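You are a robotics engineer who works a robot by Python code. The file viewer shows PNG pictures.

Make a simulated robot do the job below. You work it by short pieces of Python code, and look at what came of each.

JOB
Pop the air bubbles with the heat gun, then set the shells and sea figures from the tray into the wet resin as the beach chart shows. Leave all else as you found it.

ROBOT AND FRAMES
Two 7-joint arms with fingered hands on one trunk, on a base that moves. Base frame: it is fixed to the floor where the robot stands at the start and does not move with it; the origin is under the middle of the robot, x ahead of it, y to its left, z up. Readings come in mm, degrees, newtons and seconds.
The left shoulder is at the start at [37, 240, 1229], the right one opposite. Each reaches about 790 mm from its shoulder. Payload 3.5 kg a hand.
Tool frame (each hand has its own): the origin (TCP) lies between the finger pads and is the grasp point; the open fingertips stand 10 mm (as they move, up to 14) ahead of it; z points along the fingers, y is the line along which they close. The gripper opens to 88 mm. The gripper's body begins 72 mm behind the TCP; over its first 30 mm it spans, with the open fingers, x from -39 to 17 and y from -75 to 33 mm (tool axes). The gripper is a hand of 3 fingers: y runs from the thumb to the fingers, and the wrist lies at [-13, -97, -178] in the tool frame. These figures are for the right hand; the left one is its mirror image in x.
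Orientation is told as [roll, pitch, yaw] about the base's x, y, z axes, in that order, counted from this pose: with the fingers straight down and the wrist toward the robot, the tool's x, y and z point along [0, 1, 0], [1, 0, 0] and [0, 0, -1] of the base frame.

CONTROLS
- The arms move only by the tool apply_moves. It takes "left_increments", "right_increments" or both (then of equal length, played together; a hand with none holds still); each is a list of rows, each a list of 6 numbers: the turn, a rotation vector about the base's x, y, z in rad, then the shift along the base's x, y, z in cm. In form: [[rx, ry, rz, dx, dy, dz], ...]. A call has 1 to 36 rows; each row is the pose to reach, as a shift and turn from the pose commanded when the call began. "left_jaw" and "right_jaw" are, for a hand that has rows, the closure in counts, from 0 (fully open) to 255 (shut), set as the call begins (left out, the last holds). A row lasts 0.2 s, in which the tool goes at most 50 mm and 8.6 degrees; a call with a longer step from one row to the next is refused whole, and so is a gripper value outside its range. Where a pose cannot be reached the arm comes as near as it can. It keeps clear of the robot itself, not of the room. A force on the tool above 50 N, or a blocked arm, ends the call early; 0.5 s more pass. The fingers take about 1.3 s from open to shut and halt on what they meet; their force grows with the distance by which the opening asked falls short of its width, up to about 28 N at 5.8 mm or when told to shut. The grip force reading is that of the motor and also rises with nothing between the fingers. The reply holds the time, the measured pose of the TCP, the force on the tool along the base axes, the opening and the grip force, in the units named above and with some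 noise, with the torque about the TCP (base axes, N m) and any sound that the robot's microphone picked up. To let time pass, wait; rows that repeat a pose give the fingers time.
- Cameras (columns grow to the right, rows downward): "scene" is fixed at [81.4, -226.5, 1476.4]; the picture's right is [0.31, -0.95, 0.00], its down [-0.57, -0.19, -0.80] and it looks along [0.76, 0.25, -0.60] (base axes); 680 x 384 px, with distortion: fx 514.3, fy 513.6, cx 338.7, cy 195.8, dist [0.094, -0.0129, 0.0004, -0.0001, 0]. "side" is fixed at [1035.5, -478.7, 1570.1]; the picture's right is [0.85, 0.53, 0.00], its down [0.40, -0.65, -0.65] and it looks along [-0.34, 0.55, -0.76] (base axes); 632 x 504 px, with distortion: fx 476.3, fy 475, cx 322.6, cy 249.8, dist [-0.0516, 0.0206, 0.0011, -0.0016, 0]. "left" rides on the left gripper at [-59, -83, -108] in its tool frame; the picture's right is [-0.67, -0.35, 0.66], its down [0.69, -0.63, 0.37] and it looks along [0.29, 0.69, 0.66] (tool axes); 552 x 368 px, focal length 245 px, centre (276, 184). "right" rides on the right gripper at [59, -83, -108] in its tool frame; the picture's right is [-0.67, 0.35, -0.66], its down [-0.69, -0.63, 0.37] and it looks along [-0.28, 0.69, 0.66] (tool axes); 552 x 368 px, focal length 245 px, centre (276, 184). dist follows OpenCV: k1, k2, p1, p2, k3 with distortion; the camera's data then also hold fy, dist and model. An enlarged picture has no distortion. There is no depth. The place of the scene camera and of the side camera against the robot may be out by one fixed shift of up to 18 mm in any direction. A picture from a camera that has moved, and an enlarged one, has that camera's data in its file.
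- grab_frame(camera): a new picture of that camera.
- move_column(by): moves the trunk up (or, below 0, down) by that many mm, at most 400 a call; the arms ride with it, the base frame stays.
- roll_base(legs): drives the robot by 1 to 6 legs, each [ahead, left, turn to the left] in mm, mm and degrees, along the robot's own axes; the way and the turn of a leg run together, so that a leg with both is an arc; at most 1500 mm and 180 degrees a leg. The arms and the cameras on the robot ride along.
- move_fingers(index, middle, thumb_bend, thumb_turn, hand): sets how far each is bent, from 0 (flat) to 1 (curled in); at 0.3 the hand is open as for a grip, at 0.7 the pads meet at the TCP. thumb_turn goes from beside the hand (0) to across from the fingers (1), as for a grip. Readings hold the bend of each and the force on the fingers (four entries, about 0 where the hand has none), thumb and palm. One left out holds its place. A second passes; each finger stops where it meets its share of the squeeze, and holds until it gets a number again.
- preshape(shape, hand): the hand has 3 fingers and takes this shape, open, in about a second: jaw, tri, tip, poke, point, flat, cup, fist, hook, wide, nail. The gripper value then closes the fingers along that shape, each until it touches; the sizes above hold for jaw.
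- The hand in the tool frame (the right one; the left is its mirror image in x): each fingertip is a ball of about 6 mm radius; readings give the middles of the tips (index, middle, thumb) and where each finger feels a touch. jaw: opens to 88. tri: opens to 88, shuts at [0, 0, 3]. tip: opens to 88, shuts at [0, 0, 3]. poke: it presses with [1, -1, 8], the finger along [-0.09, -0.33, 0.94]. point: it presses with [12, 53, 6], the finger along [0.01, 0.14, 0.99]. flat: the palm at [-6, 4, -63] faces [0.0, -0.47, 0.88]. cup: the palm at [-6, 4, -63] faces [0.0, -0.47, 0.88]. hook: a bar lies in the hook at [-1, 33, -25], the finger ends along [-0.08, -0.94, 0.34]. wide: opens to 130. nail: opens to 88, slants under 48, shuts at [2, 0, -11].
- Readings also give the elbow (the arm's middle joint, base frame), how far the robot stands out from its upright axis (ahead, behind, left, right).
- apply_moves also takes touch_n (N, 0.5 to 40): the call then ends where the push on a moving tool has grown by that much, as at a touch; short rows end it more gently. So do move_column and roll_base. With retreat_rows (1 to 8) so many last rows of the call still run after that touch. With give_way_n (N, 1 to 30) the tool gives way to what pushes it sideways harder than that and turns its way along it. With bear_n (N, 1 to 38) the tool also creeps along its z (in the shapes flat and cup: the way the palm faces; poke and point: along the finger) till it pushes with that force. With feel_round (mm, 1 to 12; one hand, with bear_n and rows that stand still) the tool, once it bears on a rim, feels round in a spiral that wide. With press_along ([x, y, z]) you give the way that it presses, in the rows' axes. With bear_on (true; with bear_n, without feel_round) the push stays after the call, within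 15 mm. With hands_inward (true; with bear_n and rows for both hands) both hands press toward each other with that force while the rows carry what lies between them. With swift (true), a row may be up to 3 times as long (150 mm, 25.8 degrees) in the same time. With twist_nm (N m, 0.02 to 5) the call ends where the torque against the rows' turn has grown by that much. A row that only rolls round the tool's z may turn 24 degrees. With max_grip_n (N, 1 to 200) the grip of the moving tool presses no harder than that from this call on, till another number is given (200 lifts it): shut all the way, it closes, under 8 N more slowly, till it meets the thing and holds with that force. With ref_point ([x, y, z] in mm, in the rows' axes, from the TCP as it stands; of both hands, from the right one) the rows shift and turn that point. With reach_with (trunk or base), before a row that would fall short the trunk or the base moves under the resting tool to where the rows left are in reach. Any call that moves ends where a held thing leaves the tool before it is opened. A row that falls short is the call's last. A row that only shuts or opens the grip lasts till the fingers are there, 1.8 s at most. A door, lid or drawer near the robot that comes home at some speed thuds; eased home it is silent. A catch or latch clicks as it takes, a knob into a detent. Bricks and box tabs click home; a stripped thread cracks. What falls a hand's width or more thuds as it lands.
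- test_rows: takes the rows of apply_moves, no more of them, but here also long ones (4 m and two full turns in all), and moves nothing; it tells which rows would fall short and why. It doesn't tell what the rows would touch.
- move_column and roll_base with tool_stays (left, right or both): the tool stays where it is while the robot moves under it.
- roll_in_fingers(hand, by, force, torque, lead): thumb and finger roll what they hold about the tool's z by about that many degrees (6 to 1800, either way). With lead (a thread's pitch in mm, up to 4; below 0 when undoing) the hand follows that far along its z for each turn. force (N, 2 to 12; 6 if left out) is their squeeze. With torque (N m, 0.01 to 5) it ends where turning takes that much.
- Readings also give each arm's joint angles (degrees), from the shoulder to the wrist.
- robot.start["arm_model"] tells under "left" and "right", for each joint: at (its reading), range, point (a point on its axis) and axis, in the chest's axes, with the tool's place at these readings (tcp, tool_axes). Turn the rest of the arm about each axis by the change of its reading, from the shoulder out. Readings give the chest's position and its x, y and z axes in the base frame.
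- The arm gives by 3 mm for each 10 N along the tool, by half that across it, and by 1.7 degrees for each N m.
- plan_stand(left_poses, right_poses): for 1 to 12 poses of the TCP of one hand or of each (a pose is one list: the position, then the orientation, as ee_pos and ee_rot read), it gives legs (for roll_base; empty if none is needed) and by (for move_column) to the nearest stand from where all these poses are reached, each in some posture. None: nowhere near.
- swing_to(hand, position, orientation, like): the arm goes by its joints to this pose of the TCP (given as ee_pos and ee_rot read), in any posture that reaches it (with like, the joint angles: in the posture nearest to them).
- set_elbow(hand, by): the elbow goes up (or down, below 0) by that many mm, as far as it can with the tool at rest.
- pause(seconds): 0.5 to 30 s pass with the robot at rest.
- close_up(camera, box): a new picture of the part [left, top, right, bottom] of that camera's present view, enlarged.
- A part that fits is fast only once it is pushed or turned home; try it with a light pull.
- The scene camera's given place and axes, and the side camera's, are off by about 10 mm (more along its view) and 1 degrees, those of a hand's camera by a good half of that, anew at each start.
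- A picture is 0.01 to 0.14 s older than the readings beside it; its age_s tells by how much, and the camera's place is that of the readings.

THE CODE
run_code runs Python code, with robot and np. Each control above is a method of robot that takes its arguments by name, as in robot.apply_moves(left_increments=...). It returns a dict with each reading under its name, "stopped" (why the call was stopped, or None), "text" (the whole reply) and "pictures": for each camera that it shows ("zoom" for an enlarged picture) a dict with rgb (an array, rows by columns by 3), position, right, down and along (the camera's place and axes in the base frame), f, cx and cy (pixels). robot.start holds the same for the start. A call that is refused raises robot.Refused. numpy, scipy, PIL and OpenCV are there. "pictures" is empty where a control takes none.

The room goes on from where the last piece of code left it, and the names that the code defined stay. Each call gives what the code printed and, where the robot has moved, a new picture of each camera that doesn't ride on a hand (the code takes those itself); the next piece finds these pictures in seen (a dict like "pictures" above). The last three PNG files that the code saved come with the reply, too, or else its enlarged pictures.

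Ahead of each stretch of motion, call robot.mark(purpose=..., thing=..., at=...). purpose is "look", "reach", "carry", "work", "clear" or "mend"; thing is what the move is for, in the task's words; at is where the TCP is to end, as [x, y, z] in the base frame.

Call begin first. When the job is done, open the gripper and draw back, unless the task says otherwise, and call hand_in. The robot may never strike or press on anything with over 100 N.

Request:
begin()

```text
The code runs in /workdir/runs/start0.
t: 0.0
left_ee_pos: [457.3, 95.7, 975.5]
left_ee_rot: [0.1, 0.0, -0.1]
left_wrist_force: [-1.4, -0.6, -0.3]
left_torque: [0.0, 0.0, -0.03]
left_width: 87.7
left_grasp_force: 0.1
left_shape: jaw
left_bend: [0.3, 0.3, 0.3, 0.97]
left_finger forces: [0.0, 0.0, 0.0, 0.0, 0.1, 0.1]
left_fingertips: [[-4.9, 49.1, 2.0], [9.2, 49.8, 3.0], [0.2, -49.5, 0.9]]
left_joint angles: [25.2, -6.9, -13.0, 117.4, 32.9, -129.7, 61.0]
left_elbow: [158.3, 185.6, 957.8]
right_ee_pos: [470.7, -305.3, 957.4]
right_ee_rot: [-0.2, 0.0, 0.1]
right_wrist_force: [-0.8, 0.2, -0.2]
right_torque: [-0.03, 0.0, 0.0]
right_width: 87.6
right_grasp_force: 0.1
right_shape: jaw
right_bend: [0.3, 0.3, 0.3, 0.97]
right_finger forces: [0.0, 0.1, 0.0, 0.0, 0.1, 0.0]
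right_fingertips: [[5.0, 48.8, 1.9], [-8.9, 50.1, 2.9], [0.5, -49.9, 1.2]]
right_joint angles: [31.6, 70.5, -35.9, 117.6, 65.5, -77.6, 74.9]
right_elbow: [154.8, -506.1, 1146.8]
trunk travel left (down, up): [-305.0, 150.0]
robot x, y, heading: [2.9, -0.3, -0.1]
stands out: [534.0, 258.0, 305.0, 580.0]
chest position: [-8.8, -1.8, 1229.5]
chest axes: [[0.998, 0.0001, -0.063], [0.0, 1.0, 0.0013], [0.063, -0.0013, 0.998]]
at 0 s; pictures: scene, side
```

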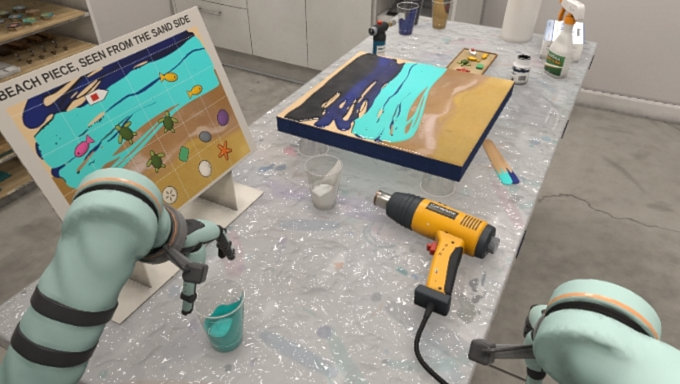

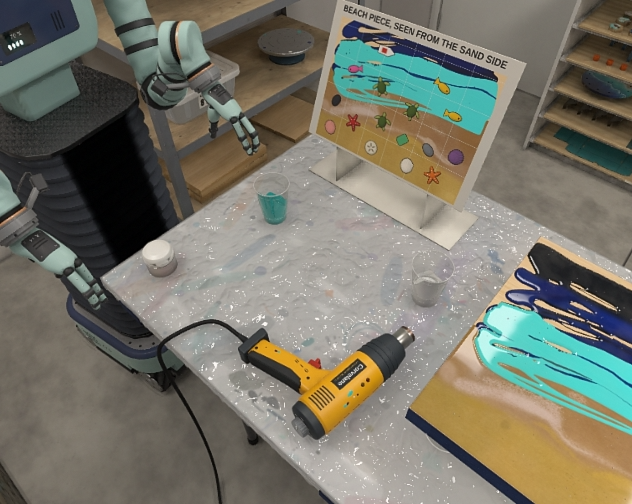

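```python
import numpy as np, cv2
from PIL import Image
print(robot.start.keys())
for k,v in robot.start['pictures'].items():
    print(k,{a:b for a,b in v.items() if a!='rgb'})
def save(p,name,scale=1):
    im=Image.fromarray(p['rgb'])
    if scale!=1: im=im.resize((int(im.width*scale),int(im.height*scale)),Image.LANCZOS)
    im.save(name)
r=robot.close_up(camera='side',box=[300,0,530,230]); Zchart=r['pictures']['zoom']; print(Zchart['rgb'].shape,{a:b for a,b in Zchart.items() if a!='rgb'})
save(Zchart,'chart.png')
r=robot.close_up(camera='scene',box=[430,30,530,90]); Ztray=r['pictures']['zoom']; save(Ztray,'tray.png')
r=robot.close_up(camera='scene',box=[260,30,540,210]); Zcan=r['pictures']['zoom']; save(Zcan,'can.png')
print(robot.start['arm_model'])
```

```text
dict_keys(['stopped', 'text', 't', 'left_ee_pos', 'left_ee_rot', 'left_wrist_force', 'left_torque', 'left_width', 'left_grasp_force', 'left_shape', 'left_bend', 'left_finger forces', 'left_fingertips', 'left_joint angles', 'left_elbow', 'right_ee_pos', 'right_ee_rot', 'right_wrist_force', 'right_torque', 'right_width', 'right_grasp_force', 'right_shape', 'right_bend', 'right_finger forces', 'right_fingertips', 'right_joint angles', 'right_elbow', 'trunk travel left (down, up)', 'robot x, y, heading', 'stands out', 'chest position', 'chest axes', 'pictures', 'arm_model'])
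scene {'position': array([  81.4, -226.5, 1476.4]), 'right': array([ 0.3132, -0.9497,  0.    ]), 'down': array([-0.5696, -0.1879, -0.8002]), 'along': array([ 0.7599,  0.2506, -0.5998]), 'f': 514.3, 'cx': 338.7, 'cy': 195.8, 'fy': 513.6, 'dist': array([ 0.094 , -0.0129,  0.0004, -0.0001,  0.    ]), 'model': 'radial', 'age_s': 0.039}
right {'position': array([ 386.3, -246. , 1062.7]), 'right': array([ 0.3492, -0.6689,  0.6562]), 'down': array([-0.629 , -0.6865, -0.3648]), 'along': array([ 0.6945, -0.2854, -0.6605]), 'f': 245.0, 'cx': 276.0, 'cy': 184.0, 'age_s': 0.048}
left {'position': array([ 373. ,   35. , 1082.2]), 'right': array([-0.3491, -0.6702, -0.655 ]), 'down': array([-0.6317,  0.6845, -0.3638]), 'along': array([ 0.6922,  0.2868, -0.6623]), 'f': 245.0, 'cx': 276.0, 'cy': 184.0, 'age_s': 0.045}
side {'position': array([1035.5, -478.7, 1570.1]), 'right': array([0.8488, 0.5286, 0.    ]), 'down': array([ 0.4018, -0.6452, -0.6499]), 'along': array([-0.3436,  0.5516, -0.76  ]), 'f': 476.3, 'cx': 322.6, 'cy': 249.8, 'fy': 475.0, 'dist': array([-0.0516,  0.0206,  0.0011, -0.0016,  0.    ]), 'model': 'radial', 'age_s': 0.026}
(504, 632, 3) {'position': array([1035.5, -478.7, 1570.1]), 'right': array([0.8488, 0.5286, 0.    ]), 'down': array([ 0.4018, -0.6452, -0.6499]), 'along': array([-0.3436,  0.5516, -0.76  ]), 'f': 1014.6, 'cx': 113.5, 'cy': 546.4, 'age_s': 0.026}
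{'left': {'at': [25.18, -6.89, -13.03, 117.42, 32.87, -129.71, 60.99], 'range': [[-66.0, 170.0], [-23.0, 147.0], [-147.0, 147.0], [2.0, 144.0], [-164.0, 164.0], [-164.0, 164.0], [-172.0, 172.0]], 'point': [[37.5, 174.6, 0.9], [45.9, 241.4, 2.6], [81.2, 228.1, -79.5], [187.8, 187.3, -259.1], [260.9, 157.3, -204.7], [371.2, 111.1, -51.4], [407.0, 111.1, -93.2]], 'axis': [[0.0005, -0.9557, -0.2943], [0.9041, -0.1253, 0.4085], [-0.3903, 0.1467, 0.9089], [-0.3733, -0.9277, -0.0105], [-0.5674, 0.2372, -0.7885], [-0.9002, -0.4205, -0.1131], [-0.6511, 0.0004, 0.759]], 'slides': [False, False, False, False, False, False, False], 'tcp': [479.1, 98.3, -222.7], 'tool_axes': [[-0.0005, 1.0, -0.001], [0.998, 0.0006, 0.0632], [0.0632, -0.001, -0.998]]}, 'right': {'at': [31.56, 70.52, -35.88, 117.65, 65.49, -77.6, 74.86], 'range': [[-66.0, 170.0], [-23.0, 147.0], [-147.0, 147.0], [2.0, 144.0], [-164.0, 164.0], [-164.0, 164.0], [-172.0, 172.0]], 'point': [[37.4, -171.5, 1.3], [47.8, -238.0, 4.2], [76.1, -320.8, -18.1], [169.2, -504.3, -72.5], [252.3, -456.6, -75.9], [385.4, -315.1, -67.3], [421.3, -315.3, -108.9]], 'axis': [[-0.0007, -0.955, 0.2967], [-0.851, -0.1553, -0.5016], [0.313, -0.917, -0.2473], [0.1573, -0.2067, 0.9657], [0.6845, 0.7277, 0.0443], [0.9597, -0.2256, 0.1674], [0.6527, -0.0028, -0.7576]], 'slides': [False, False, False, False, False, False, False], 'tcp': [493.7, -303.1, -238.4], 'tool_axes': [[0.0, 1.0, -0.0036], [0.9979, 0.0002, 0.0653], [0.0653, -0.0036, -0.9979]]}}
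at 0 s; pictures: chart.png, tray.png, can.png
```

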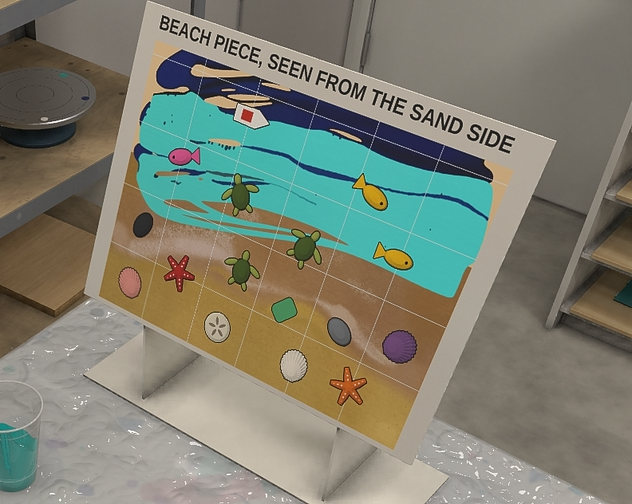

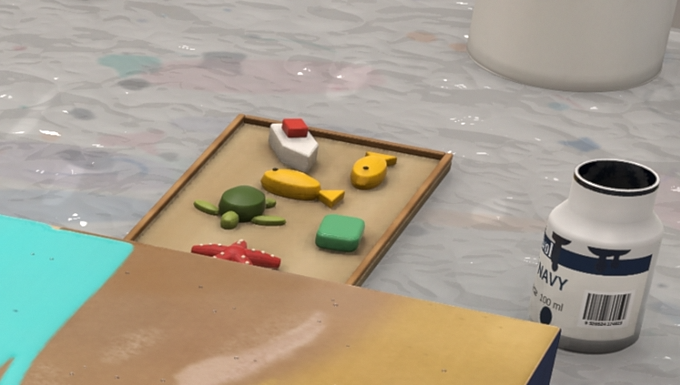

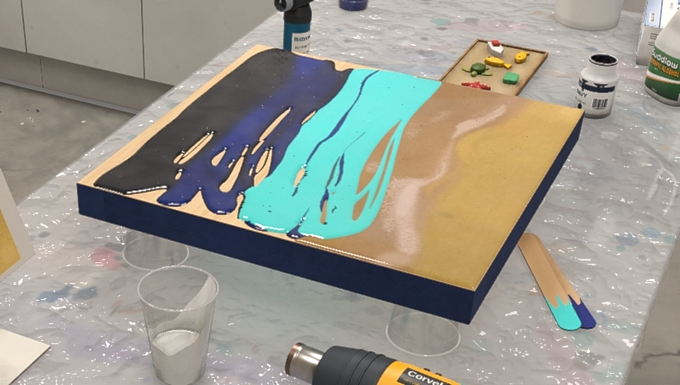

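```python
r=robot.close_up(camera='side',box=[220,300,430,460]); Zg1=r['pictures']['zoom']; save(Zg1,'g1.png',1.5)
r=robot.close_up(camera='scene',box=[350,170,520,330]); Zg2=r['pictures']['zoom']; save(Zg2,'g2.png',1.5)
a=np.vstack([robot.start['pictures']['left']['rgb'],robot.start['pictures']['right']['rgb']])
Image.fromarray(a).resize((828,1104),Image.LANCZOS).save('hands.png')
```

```text
at 0 s; pictures: g1.png, g2.png, hands.png
```

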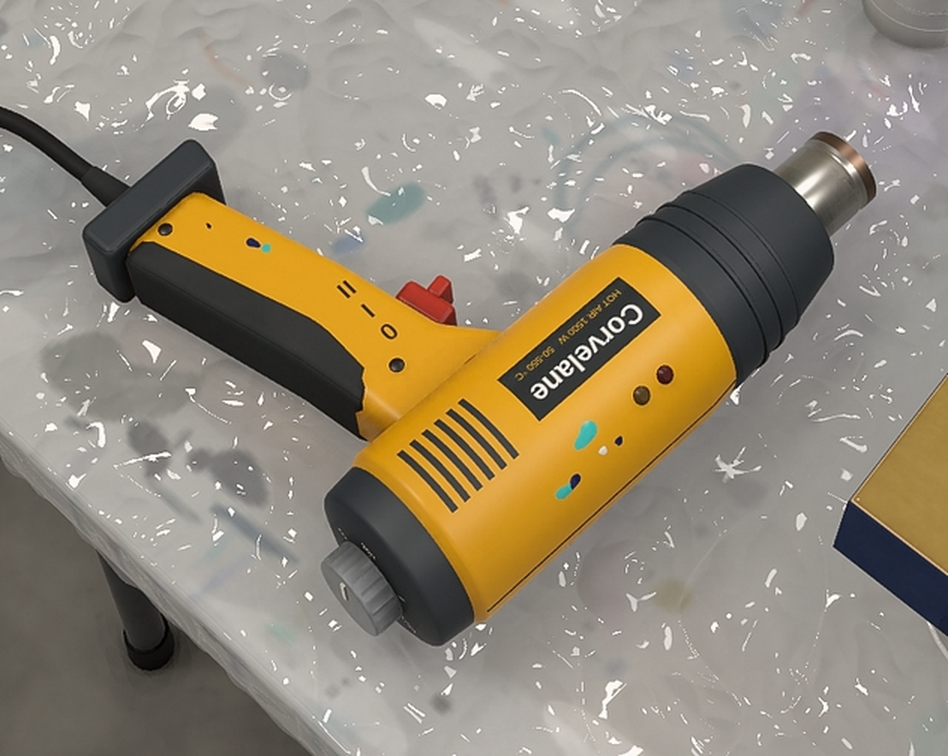

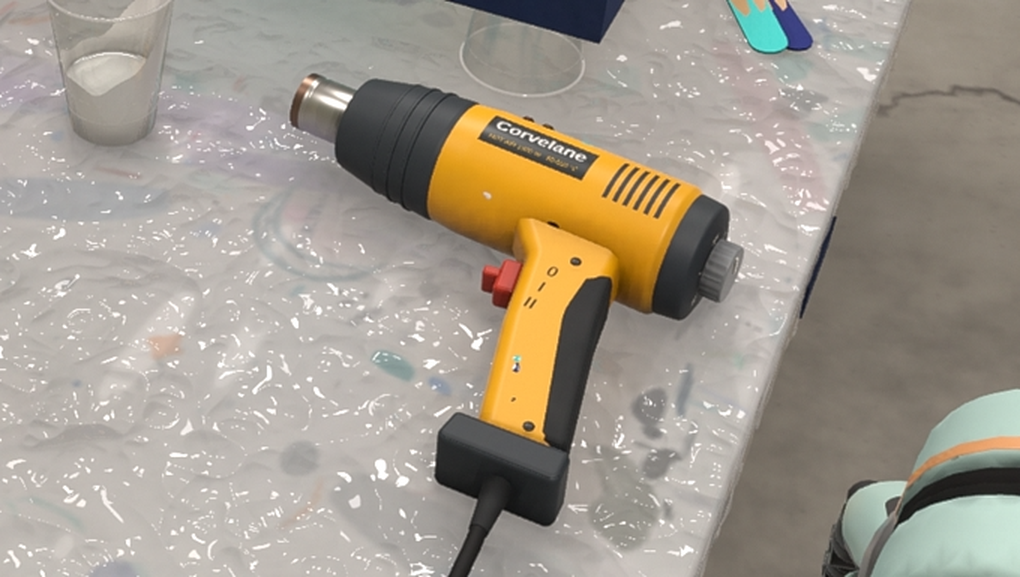

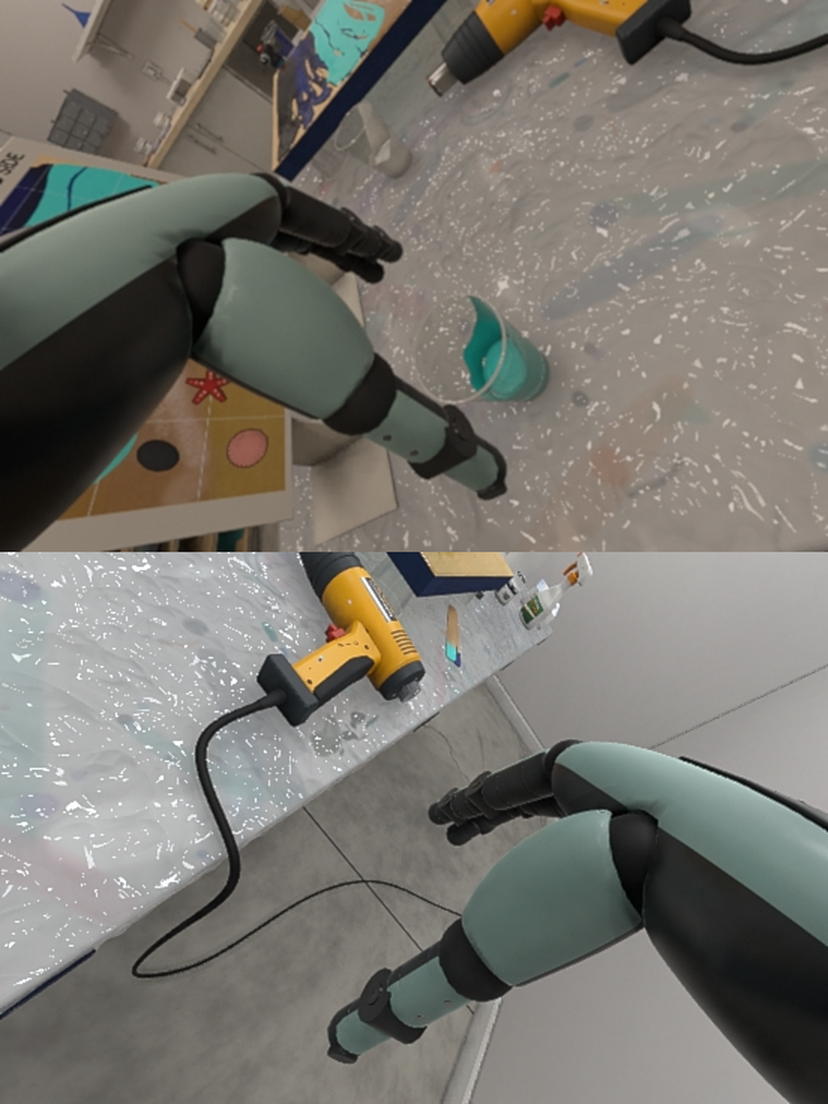

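```python
def ray(p,u,v):
    fx=p['f']; fy=p.get('fy',fx)
    if 'dist' in p and p['dist'] is not None:
        K=np.array([[fx,0,p['cx']],[0,fy,p['cy']],[0,0,1.]])
        x,y=cv2.undistortPoints(np.array([[[u,v]]],float),K,np.array(p['dist'],float))[0,0]
    else: x=(u-p['cx'])/fx; y=(v-p['cy'])/fy
    d=x*np.array(p['right'])+y*np.array(p['down'])+np.array(p['along'])
    return np.array(p['position'],float), d/np.linalg.norm(d)
def onz(p,u,v,z):
    o,d=ray(p,u,v); return o+d*(z-o[2])/d[2]
def tri(*obs):
    A=np.zeros((3,3)); b=np.zeros(3); rs=[ray(*o) for o in obs]
    for o,d in rs:
        M=np.eye(3)-np.outer(d,d); A+=M; b+=M@o
    X=np.linalg.solve(A,b)
    return X,[round(float(np.linalg.norm(np.cross(X-o,d))),1) for o,d in rs]
def proj(p,X):
    X=np.atleast_2d(np.array(X,float))-np.array(p['position'])
    c=np.stack([X@p['right'],X@p['down'],X@p['along']],1)
    x=c[:,0]/c[:,2]; y=c[:,1]/c[:,2]
    if 'dist' in p and p['dist'] is not None:
        k1,k2,p1,p2,k3=p['dist']; r2=x*x+y*y; s=1+k1*r2+k2*r2*r2+k3*r2**3
        x,y=x*s+2*p1*x*y+p2*(r2+2*x*x), y*s+p1*(r2+2*y*y)+2*p2*x*y
    return np.stack([x*p['f']+p['cx'],y*p.get('fy',p['f'])+p['cy']],1)
np.set_printoptions(precision=1,suppress=True)
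S0=robot.start['pictures']['scene']; D0=robot.start['pictures']['side']; R0=robot.start['pictures']['right']; L0=robot.start['pictures']['left']
# gun points (saved at 1.5x)
def g1(u,v): return (Zg1,u/1.5,v/1.5)
def g2(u,v): return (Zg2,u/1.5,v/1.5)
for n,a,b in [('screw top',(397,365),(575,261)),('screw bot',(165,229),(528,426)),('O',(389,331),(552,271)),('II',(347,291),(530,303)),('lampred',(665,374),(528,119)),('dial',(346,590),(736,267))]:
    print(n,tri(g1(*a),g2(*b)))
print('canvas near right top',tri((Zg1,849/1.5,501/1.5),(Zcan,476,291)))
print('canvas near right bot',tri((Zg1,834/1.5,546/1.5),(Zcan,471,324)))
print('canvas near left top',tri((D0,543,238),(Zcan,77,183)))
print('chart base',tri((D0,449,249),(S0,263,193)))
print('stain',tri(g1(398,203),g2(392,365)))
r=robot.close_up(camera='side',box=[400,220,632,504]); Zc2=r['pictures']['zoom']; save(Zc2,'c2.png',1.5)
r=robot.close_up(camera='scene',box=[350,0,620,110]); Zfar=r['pictures']['zoom']; save(Zfar,'far.png',1.5)
r=robot.close_up(camera='side',box=[0,250,300,504]); Zl=r['pictures']['zoom']; save(Zl,'l.png',1.5)
```

```text
screw top (array([ 829.3, -198.7,  832.5]), [4.5, 4.5])
screw bot (array([ 717.7, -194.4,  821.5]), [4.1, 4.1])
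O (array([ 819.1, -188.5,  831.5]), [4.5, 4.5])
II (array([ 795.5, -181.7,  828.1]), [4.3, 4.3])
lampred (array([ 918.1, -157.7,  850.3]), [4.6, 4.6])
dial (array([ 857.7, -277.1,  826.6]), [5.7, 5.7])
canvas near right top (array([ 996.6, -185.8,  894.5]), [5.5, 5.5])
canvas near right bot (array([ 996.7, -186.1,  856.3]), [5.9, 5.9])
canvas near left top (array([1075.1,  258.4,  894.5]), [2.8, 2.8])
chart base (array([913.8, 230.4, 788.3]), [4.2, 4.2])
stain (array([ 776.4, -118.4,  782.4]), [4.2, 4.2])
at 0 s; pictures: c2.png, far.png, l.png
```

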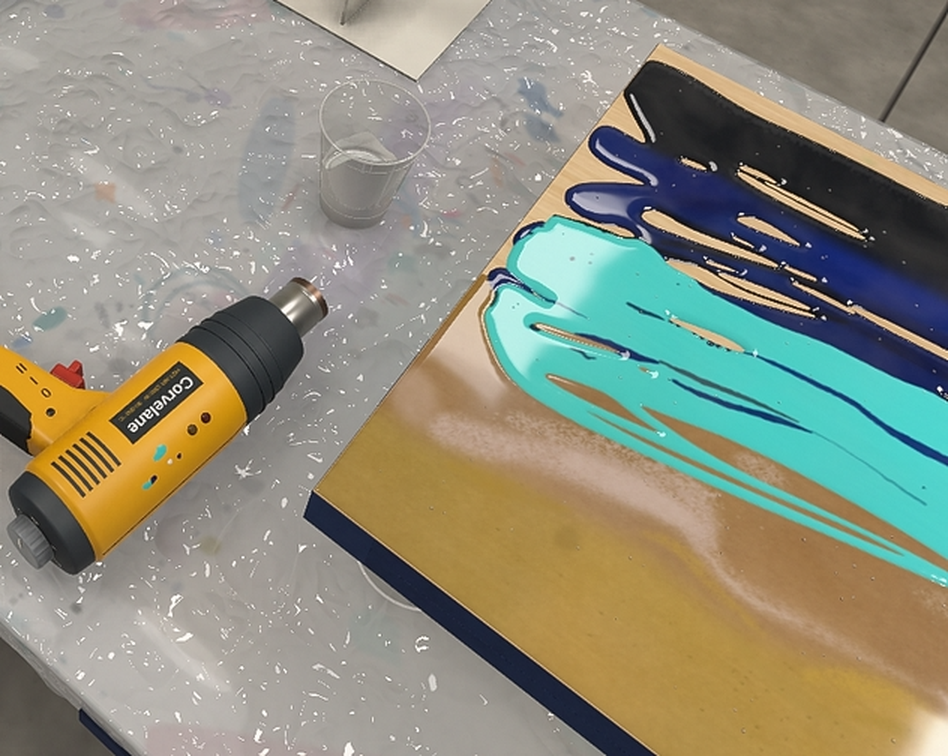

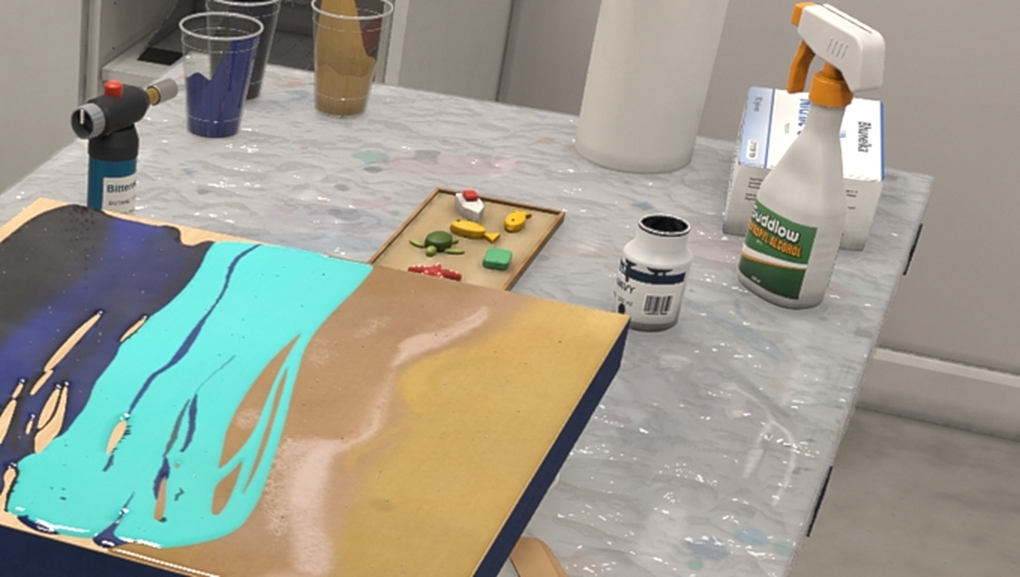

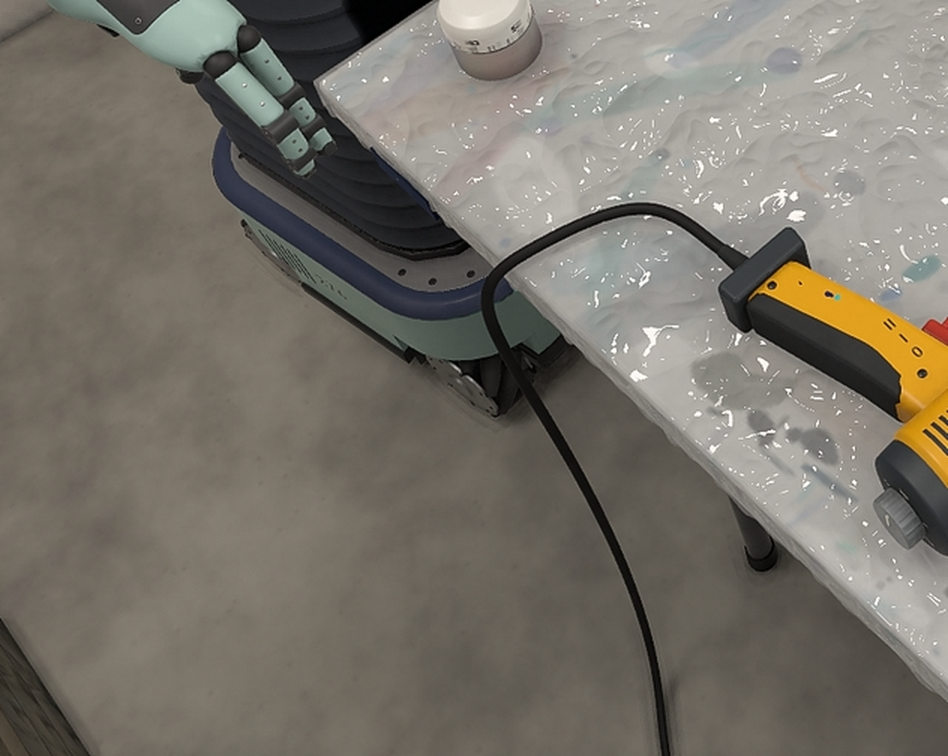

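```python
zt=785
def P(p,u,v,z,s=1): return onz(p,u/s,v/s,z)
print('table corner near right',P(Zl,316,82,zt,1.5))
print('table edge',P(Zl,948,700,zt,1.5), P(Zfar,935,176,zt,1.5),P(Zfar,800,570,zt,1.5))
print('table far left',P(Zfar,170,60,zt,1.5),P(Zfar,0,195,zt,1.5))
print('table near left',P(D0,310,135,zt))
print('canvas',P(Zcan,476,291,894),P(Zcan,77,183,894),P(Zcan,258,45,894),P(Zcan,585,110,894))
print('tray',P(Ztray,241,115,795),P(Ztray,453,154,795),P(Ztray,128,238,795),P(Ztray,357,285,795))
print('navy',P(Ztray,600,335,zt),'spray',P(Zfar,790,285,zt,1.5),'torch',P(Zfar,110,110,930,1.5),'roll',P(Zfar,633,150,zt,1.5))
print('cups',P(D0,428,297,zt),P(D0,274,215,zt),'timer',P(D0,162,266,zt))
print('sticks',P(S0,510,180,zt))
def topview(p,z,x0,x1,y0,y1,res):
    xs=np.arange(x0,x1,res); ys=np.arange(y1,y0,-res)
    X,Y=np.meshgrid(xs,ys); pts=np.stack([X.ravel(),Y.ravel(),np.full(X.size,z)],1)
    uv=proj(p,pts); dep=(pts-p['position'])@p['along']
    d=(pts-p['position']); cosang=dep/np.linalg.norm(d,axis=1)
    uv[cosang<0.5]=-1
    return cv2.remap(p['rgb'],uv[:,0].reshape(X.shape).astype('f4'),uv[:,1].reshape(X.shape).astype('f4'),cv2.INTER_CUBIC)
a=topview(S0,zt,200,2600,-600,900,2.5); b=topview(D0,zt,200,2600,-600,900,2.5)
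Image.fromarray(np.vstack([a,b])).save('top.png')
r=robot.close_up(camera='right',box=[0,100,368,345]); Zr=r['pictures']['zoom']; save(Zr,'r.png',1.5)
r=robot.close_up(camera='side',box=[130,330,330,504]); Zl2=r['pictures']['zoom']; save(Zl2,'l2.png',1)
```

```text
table corner near right [ 329.3 -217.9  785. ]
table edge [ 927.3 -321.3  785. ] [2110.8 -527.6  785. ] [1325.5 -401.5  785. ]
table far left [2217.5  235.5  785. ] [1789.5  294.4  785. ]
table near left [431.3 426.  785. ]
canvas [ 992.9 -190.9  894. ] [1072.1  255.3  894. ] [1522.7  179.1  894. ] [1444.2 -266.1  894. ]
tray [1906.8  -88.8  795. ] [1885.6 -204.7  795. ] [1717.9  -55.9  795. ] [1695.3 -173.3  795. ]
navy [1695.8 -291.9  785. ] spray [1804.9 -397.   785. ] torch [1632.5  155.3  930. ] roll [2092.7 -253.7  785. ]
cups [926.  97. 785.] [528.8 121.9 785. ] timer [ 416.  -126.8  785. ]
sticks [1139.5 -294.8  785. ]
at 0 s; pictures: top.png, r.png, l2.png
```

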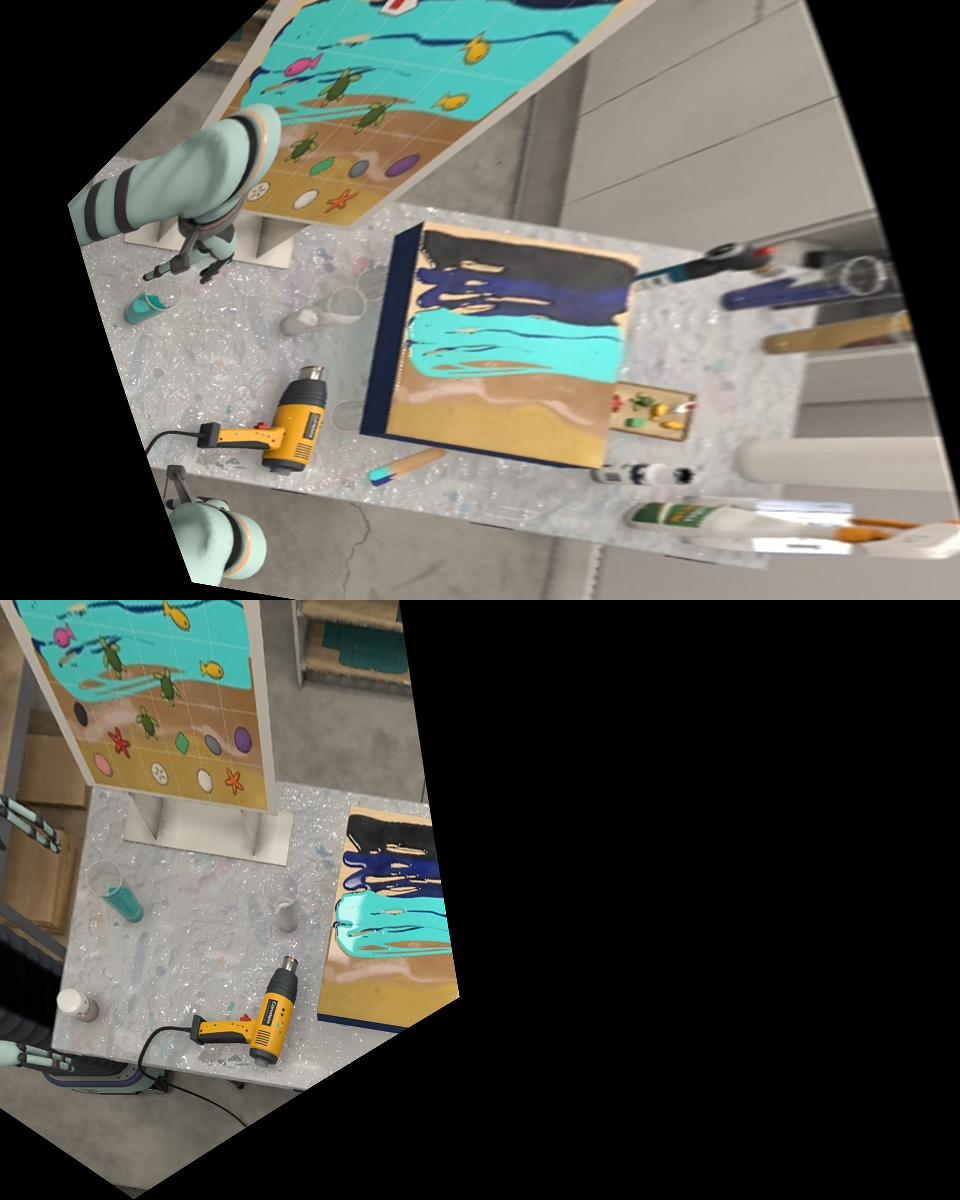

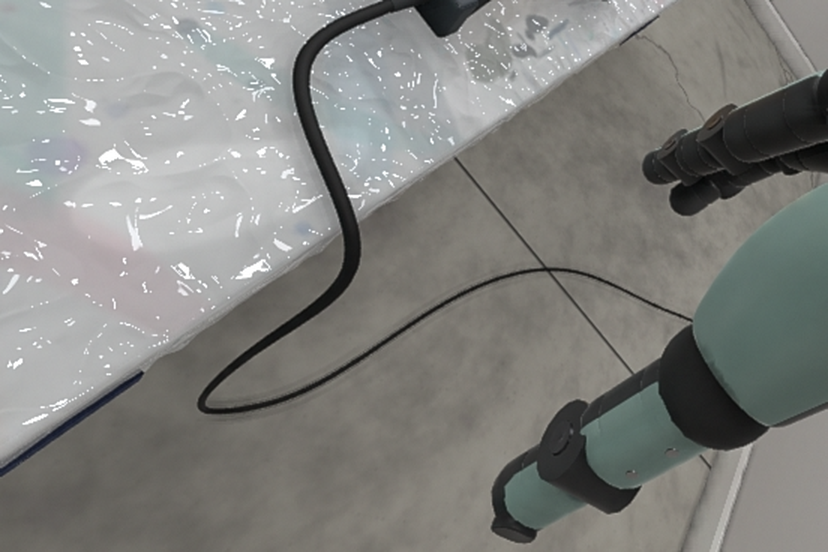

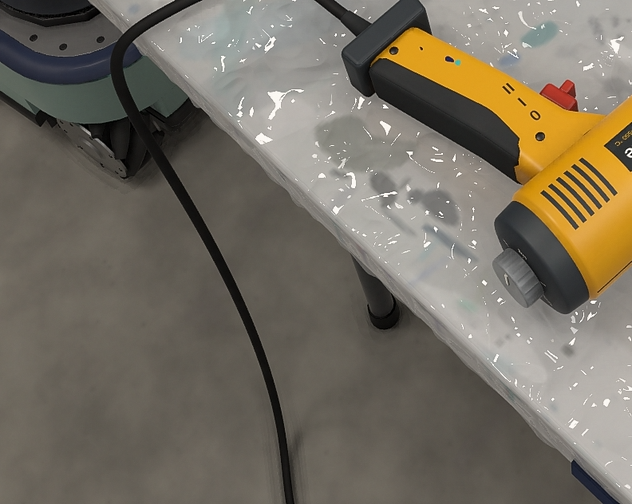

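```python
for uv in [(200,408),(260,405),(350,360),(450,300),(545,268),(620,288),(692,320)]:
    print('cord',P(Zr,*uv,5,1.5))
for uv in [(740,450),(700,550),(760,15),(815,80)]:
    print('wall',P(Zr,*uv,0,1.5))
for uv in [(283,440),(290,503)]:
    print('cord side',P(Zl2,*uv,5))
print('leg',P(Zl2,385,320,0))
print('far wall',P(Zfar,865,405,0,1.5),P(Zfar,1019,440,0,1.5))
print('post', P(Zl,0,620,0,1.5),P(Zl,85,755,0,1.5))
a=topview(S0,0,-500,3500,-2000,500,5); b=topview(D0,0,-500,3500,-2000,500,5); c=topview(R0,0,-500,3500,-2000,500,5)
Image.fromarray(np.vstack([a,b,c])).save('top.png')
r=robot.close_up(camera='right',box=[270,0,552,368]); save(r['pictures']['zoom'],'r.png',2)
r=robot.close_up(camera='side',box=[0,380,160,504]); save(r['pictures']['zoom'],'l2.png',1)
```

```text
cord [ 530.6 -284.     5. ]
cord [ 574.8 -345.5    5. ]
cord [ 702.9 -409.2    5. ]
cord [ 905.2 -489.5    5. ]
cord [1119.3 -629.5    5. ]
cord [1231.9 -838.3    5. ]
cord [ 1328.8 -1099.1     5. ]
wall [ 1112.4 -1405.7     0. ]
wall [  825.8 -1342.1     0. ]
wall [3133.2 -909.3    0. ]
wall [ 3188.9 -1390.4     0. ]
cord side [ 554.9 -313.4    5. ]
cord side [ 600.7 -356.6    5. ]
leg [ 569.7 -153.9    0. ]
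far wall [3304.2 -703.4    0. ] [3253.  -927.9    0. ]
post [ -93.1 -638.5    0. ] [ 100.1 -672.4   -0. ]
at 0 s; pictures: top.png, r.png, l2.png
```

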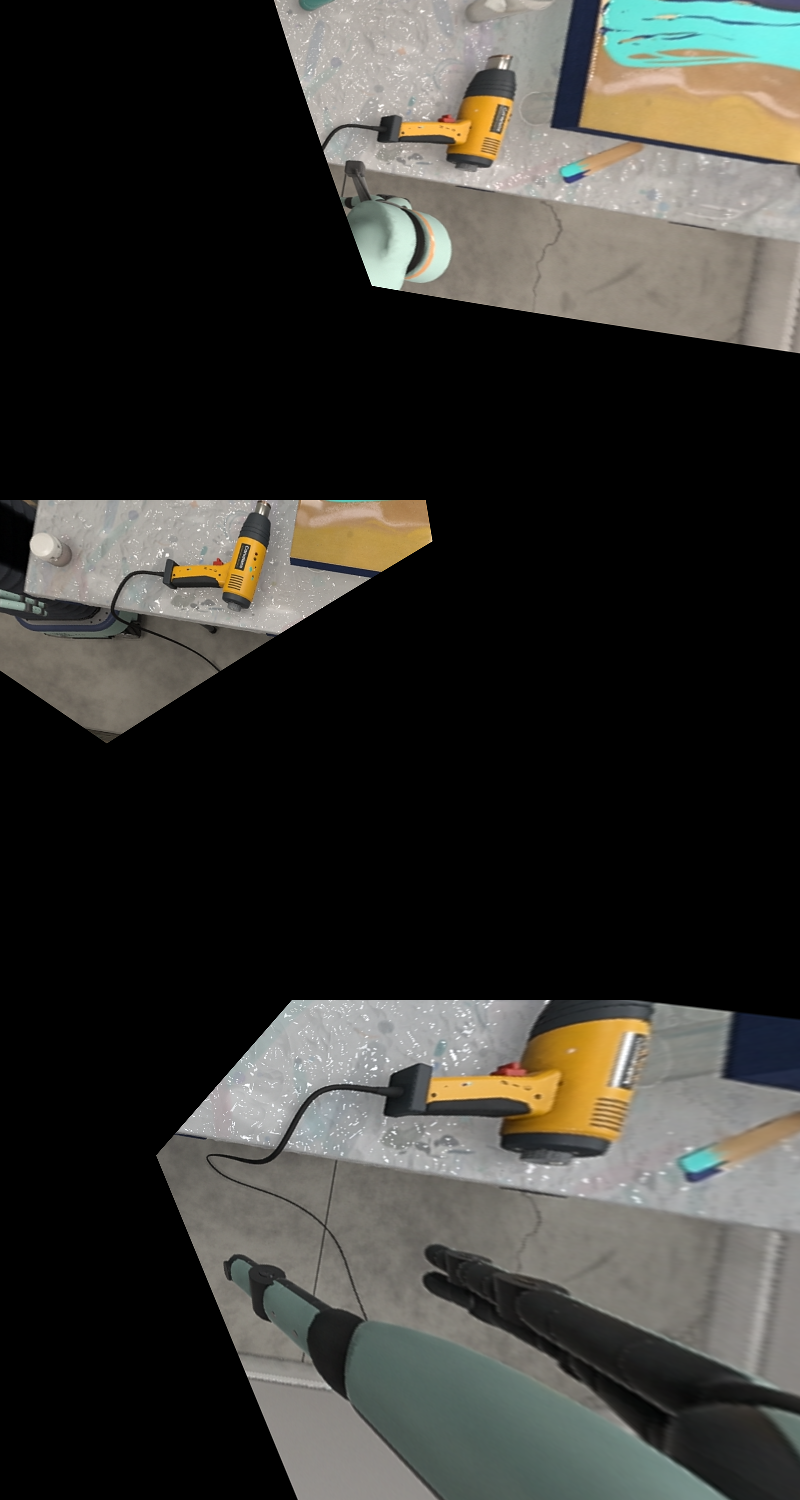

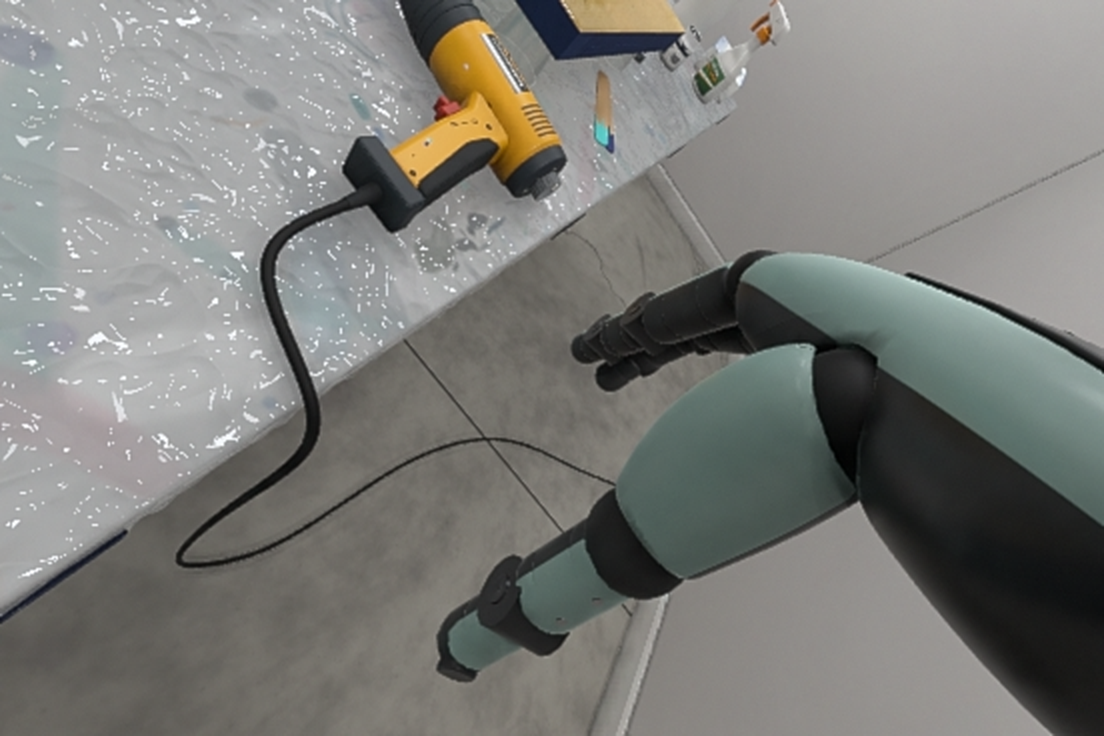

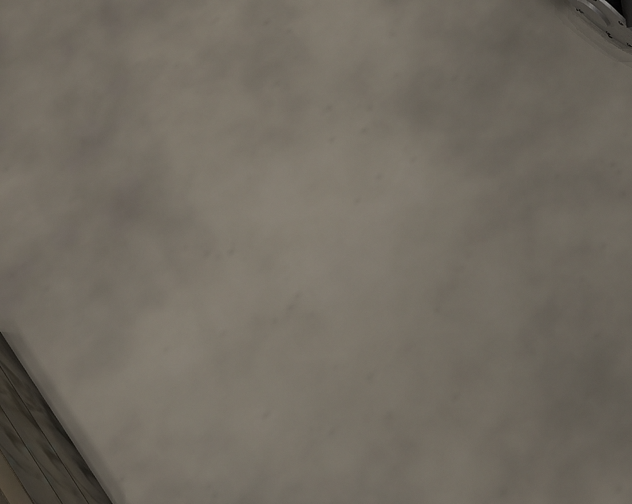

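```python
r=robot.close_up(camera='side',box=[0,400,105,504]); Zw=r['pictures']['zoom']
a=np.clip(Zw['rgb'].astype(float)*2,0,255).astype('u1'); Image.fromarray(a).save('w.png')
r=robot.close_up(camera='side',box=[0,0,300,420]); Zb=r['pictures']['zoom']
a=(255*(Zb['rgb']/255.)**0.6).astype('u1'); Image.fromarray(a).resize((1264,1008),Image.LANCZOS).save('b.png')
th=np.radians(-9.85); U=np.array([np.cos(th),np.sin(th),0]); V=np.array([-np.sin(th),np.cos(th),0]); O=np.array([329.3,-217.9,0])
def T(X): X=np.array(X,float)-O; return np.array([X@U,X@V,X[2]])
def B(u,v,z): return O+u*U+v*V+np.array([0,0,z])
for uv in [(0,413),(57,503),(0,503),(100,503),(200,503)]:
    print(uv,T(onz(D0,*uv,0)),T(onz(D0,*uv,300)))
```

```text
(0, 413) [-484.9 -412.3    0. ] [-250.8 -359.6  300. ]
(57, 503) [ -79.9 -421.4    0. ] [  76.9 -366.9  300. ]
(0, 503) [-208.5 -539.1    0. ] [ -27.2 -462.1  300. ]
(100, 503) [  16.8 -333.     0. ] [ 155.  -295.4  300. ]
(200, 503) [ 240.6 -129.1    0. ] [ 336.1 -130.4  300. ]
at 0 s; pictures: w.png, b.png
```

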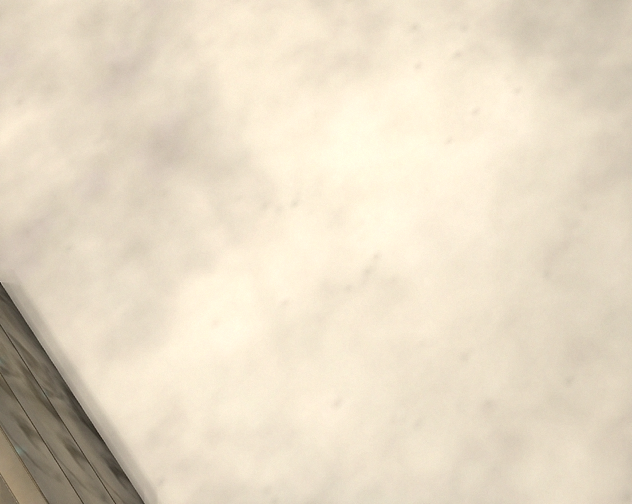

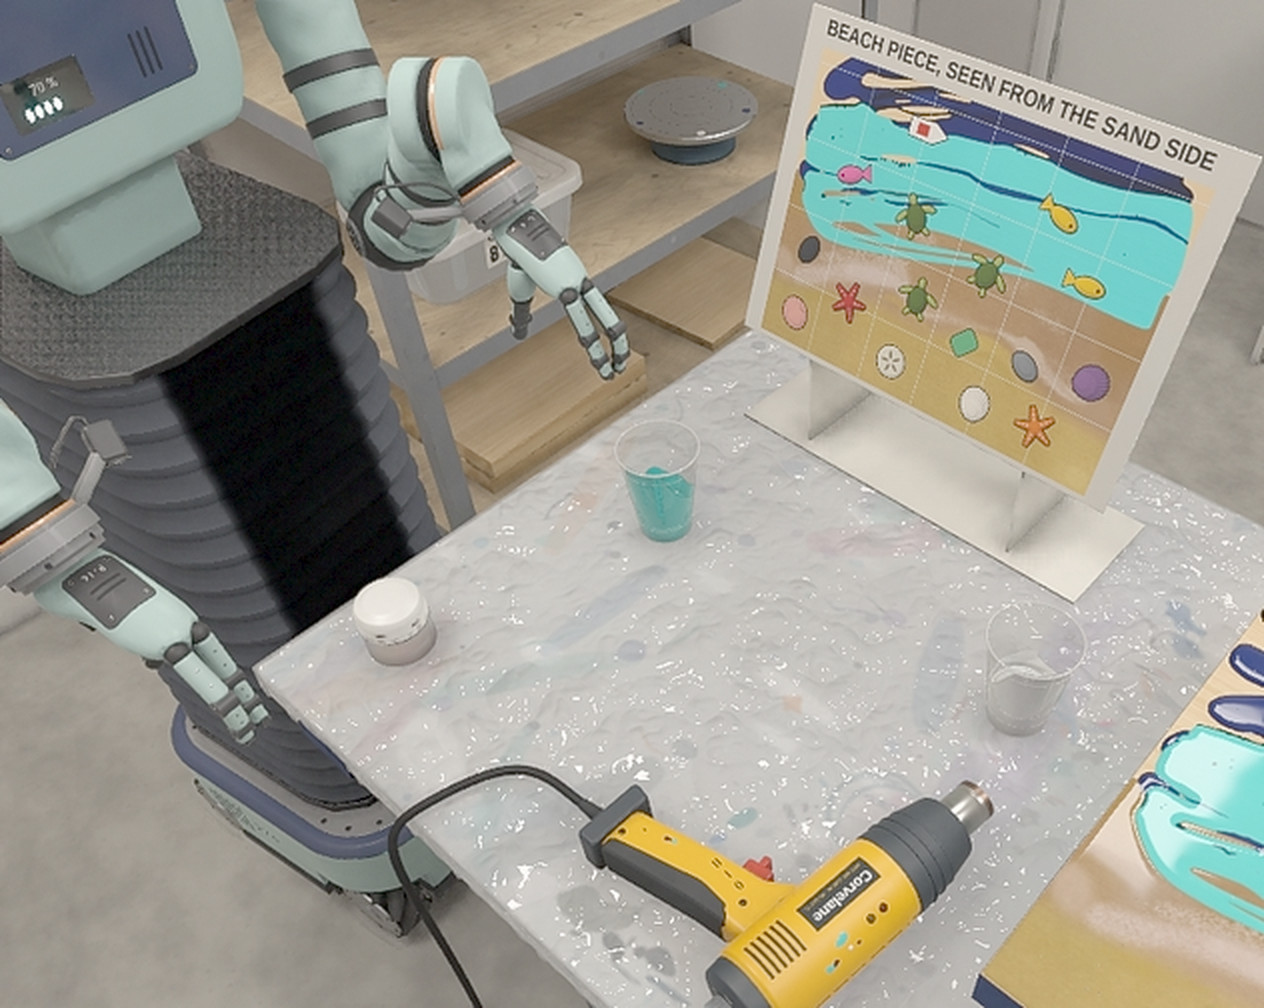

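```python
from scipy.spatial.transform import Rotation as Rot, Slerp
R00=np.array([[0,1,0],[1,0,0],[0,0,-1.]]).T
def Rof(rpy): return Rot.from_euler('xyz',rpy,degrees=True).as_matrix()@R00
def rpyof(R): return Rot.from_matrix(R@R00.T).as_euler('xyz',degrees=True)
last=dict(robot.start)
def upd(r,show=True):
    global last
    last={**last,**r}
    if show:
        print('t',r.get('t'),'stopped',r.get('stopped'))
    return r
def pose(h): return np.array(last[h+'_ee_pos'],float),Rof(last[h+'_ee_rot'])
def state(h):
    print(h,{k[len(h)+1:]:last[k] for k in [h+'_ee_pos',h+'_ee_rot',h+'_wrist_force',h+'_torque',h+'_width',h+'_grasp_force',h+'_joint angles',h+'_elbow']})
def interp(p0,R0_,wps,step=40,ang=7.5,n=None,ease=True,smooth=0):
    # wps: list of (p,R); returns list of (p,R) along a path through them
    ps=[p0]+[np.array(w[0],float) for w in wps]; Rs=[R0_]+[w[1] for w in wps]
    c=[0]
    for i in range(1,len(ps)):
        a=np.degrees(Rot.from_matrix(Rs[i]@Rs[i-1].T).magnitude())
        c.append(c[-1]+max(np.linalg.norm(ps[i]-ps[i-1])/step,a/ang,1e-3))
    c=np.array(c); tot=c[-1]
    if n is None: n=max(1,int(np.ceil(tot+(1.0 if ease and tot>2 else 0))))
    if ease and n>=4:
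        w=np.ones(n); w[0]=0.55; w[-1]=0.45; s=np.cumsum(w)/w.sum()*tot
    else: s=np.arange(1,n+1)/n*tot
    s=np.clip(s,0,tot)
    sl=Slerp(c,Rot.from_matrix(np.array(Rs))); ps=np.array(ps)
    f=lambda t: np.array([np.interp(t,c,ps[:,k]) for k in range(3)])
    out=[]
    for t in s:
        h=min(smooth,t,tot-t)
        p=np.mean([f(t+d*h) for d in np.linspace(-1,1,7)],0) if h>0 else f(t)
        out.append((p,sl(t).as_matrix()))
    return out
def torows(p0,R0_,path):
    return [[float(x) for x in np.r_[Rot.from_matrix(R@R0_.T).as_rotvec(),(p-p0)/10]] for p,R in path]
def rows(h,wps,**k):
    p0,R0_=pose(h); return torows(p0,R0_,interp(p0,R0_,wps,**k))
def test(h,wps,**k):
    r=robot.test_rows(**{h+'_increments':rows(h,wps,**k)}); print(r['text']); return r
def go(h,wps,jaw=None,step=40,ang=7.5,n=None,smooth=0.8,hold=0,**kw):
    rw=rows(h,wps,step=step,ang=ang,n=n,smooth=smooth); rw+= [rw[-1]]*hold
    a={h+'_increments':rw}
    if jaw is not None: a[h+'_jaw']=jaw
    r=upd(robot.apply_moves(**a,**kw)); state(h); return r
def grab(c):
    r=robot.grab_frame(camera=c); return r['pictures'][c]
def zoom(c,box):
    return robot.close_up(camera=c,box=[int(b) for b in box])['pictures']['zoom']
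CAM={'right':dict(p=np.array([59,-83,-108.]),right=[-0.67,0.35,-0.66],down=[-0.69,-0.63,0.37],along=[-0.28,0.69,0.66]),
     'left':dict(p=np.array([-59,-83,-108.]),right=[-0.67,-0.35,0.66],down=[0.69,-0.63,0.37],along=[0.29,0.69,0.66])}
for h in CAM:
    p,R=pose(h); c=robot.start['pictures'][h]
    CAM[h]=dict(p=R.T@(c['position']-p),right=R.T@c['right'],down=R.T@c['down'],along=R.T@c['along'])
def camat(h,p,R):
    c=CAM[h]; return dict(position=p+R@c['p'],right=R@c['right'],down=R@c['down'],along=R@c['along'],f=245.,cx=276.,cy=184.)
for rpy,p in [((0,0,-70),(380,-380,1050)),((0,0,-90),(330,-380,1050)),((0,0,-100),(300,-400,1050))]:
    c=camat('right',np.array(p,float),Rof(rpy))
    print(rpy,proj(c,[B(-343,-487,0),B(-147,-487,0),B(150,-487,0),B(0,-1030,0),B(-147,-487,600)]).tolist())
    test('right',[(p,Rof(rpy))])
```

```text
(0, 0, -70) [[205.7356968981113, 353.2619802606008], [188.5881439264048, 309.3773072461325], [163.7589787806664, 245.83355873339514], [260.25197610876523, 233.6303419481097], [280.2210896096463, 303.08931829050465]]
every row is in reach
right fingertips at the last pose, as now bent (base frame): [[400.0, -424.0, 1050.0], [387.0, -429.0, 1049.0], [362.0, -332.0, 1051.0]]
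(0, 0, -90) [[208.72107949627625, 299.46952863330256], [180.68883892143194, 268.875038280534], [135.02247620059174, 219.03460223053295], [231.20823127483786, 183.21093721184724], [262.684585561345, 240.33227507504603]]
every row is in reach
right fingertips at the last pose, as now bent (base frame): [[334.0, -428.0, 1050.0], [320.0, -429.0, 1049.0], [329.0, -329.0, 1051.0]]
(0, 0, -100) [[201.43279925402982, 281.3010766429661], [168.02579761502898, 256.289800546507], [110.31412315837616, 213.0820131664157], [208.64446606009258, 163.1762622418088], [244.6364827708677, 219.92044268105644]]
every row is in reach
right fingertips at the last pose, as now bent (base frame): [[295.0, -448.0, 1050.0], [281.0, -447.0, 1049.0], [308.0, -350.0, 1051.0]]
at 0 s; pictures: scene, side
```

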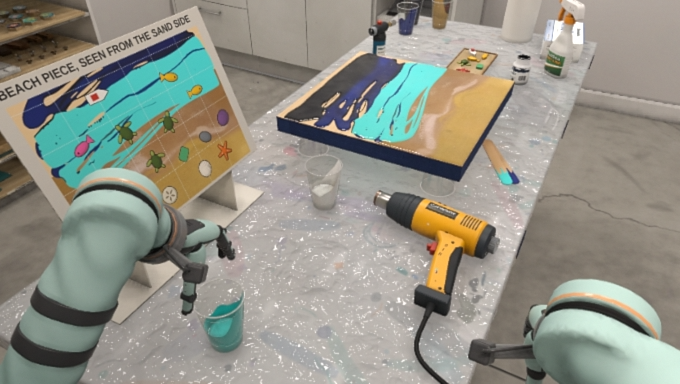

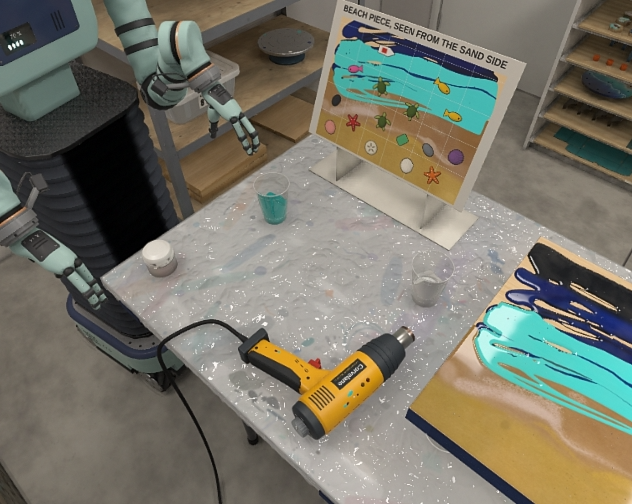

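```python
def mosaic(cam,org,ex,ey,w,h,res,zf=5,keep=None):
    # rectified picture of the plane org+ex*x+ey*y (x to the right, y downward), from enlarged tiles
    full=grab(cam); H,W=full['rgb'].shape[:2]
    xs=np.arange(0,w,res); ys=np.arange(0,h,res); X,Y=np.meshgrid(xs,ys)
    pts=org+X.reshape(-1,1)*ex+Y.reshape(-1,1)*ey
    uv=proj(full,pts); ok=(uv[:,0]>=0)&(uv[:,0]<W)&(uv[:,1]>=0)&(uv[:,1]<H)
    out=np.zeros((X.size,3),'u1'); best=np.full(X.size,-1e9)
    tw,th_=W/zf,H/zf; u0,v0=uv[ok].min(0); u1,v1=uv[ok].max(0)
    nu=max(1,int(np.ceil((u1-u0)/(tw*0.85)))); nv=max(1,int(np.ceil((v1-v0)/(th_*0.85))))
    for i in range(nu):
        for j in range(nv):
            cu=u0+(i+.5)*(u1-u0)/nu; cv_=v0+(j+.5)*(v1-v0)/nv
            l=np.clip(cu-tw/2,0,W-tw); t=np.clip(cv_-th_/2,0,H-th_)
            if not (ok&(uv[:,0]>l)&(uv[:,0]<l+tw)&(uv[:,1]>t)&(uv[:,1]<t+th_)).any(): continue
            z=zoom(cam,[l,t,l+tw,t+th_])
            if keep is not None: keep.append(z)
            q=proj(z,pts); m=np.minimum(np.minimum(q[:,0],W-1-q[:,0]),np.minimum(q[:,1],H-1-q[:,1]))
            im=cv2.remap(z['rgb'],q[:,0].reshape(X.shape).astype('f4'),q[:,1].reshape(X.shape).astype('f4'),cv2.INTER_CUBIC).reshape(-1,3)
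            s=(m>best)&(m>0); out[s]=im[s]; best[s]=m[s]
    return out.reshape(X.shape+(3,))
Zch2=zoom('scene',[0,0,300,240]); save(Zch2,'ch2.png',2)
save(Zchart,'chart.png',2)
tiles0=[]
can0=mosaic('side',B(630,615,894),U,-V,500,500,0.5,keep=tiles0); Image.fromarray(can0).save('can0.png')
```

```text
at 0 s; pictures: ch2.png, chart.png, can0.png
```

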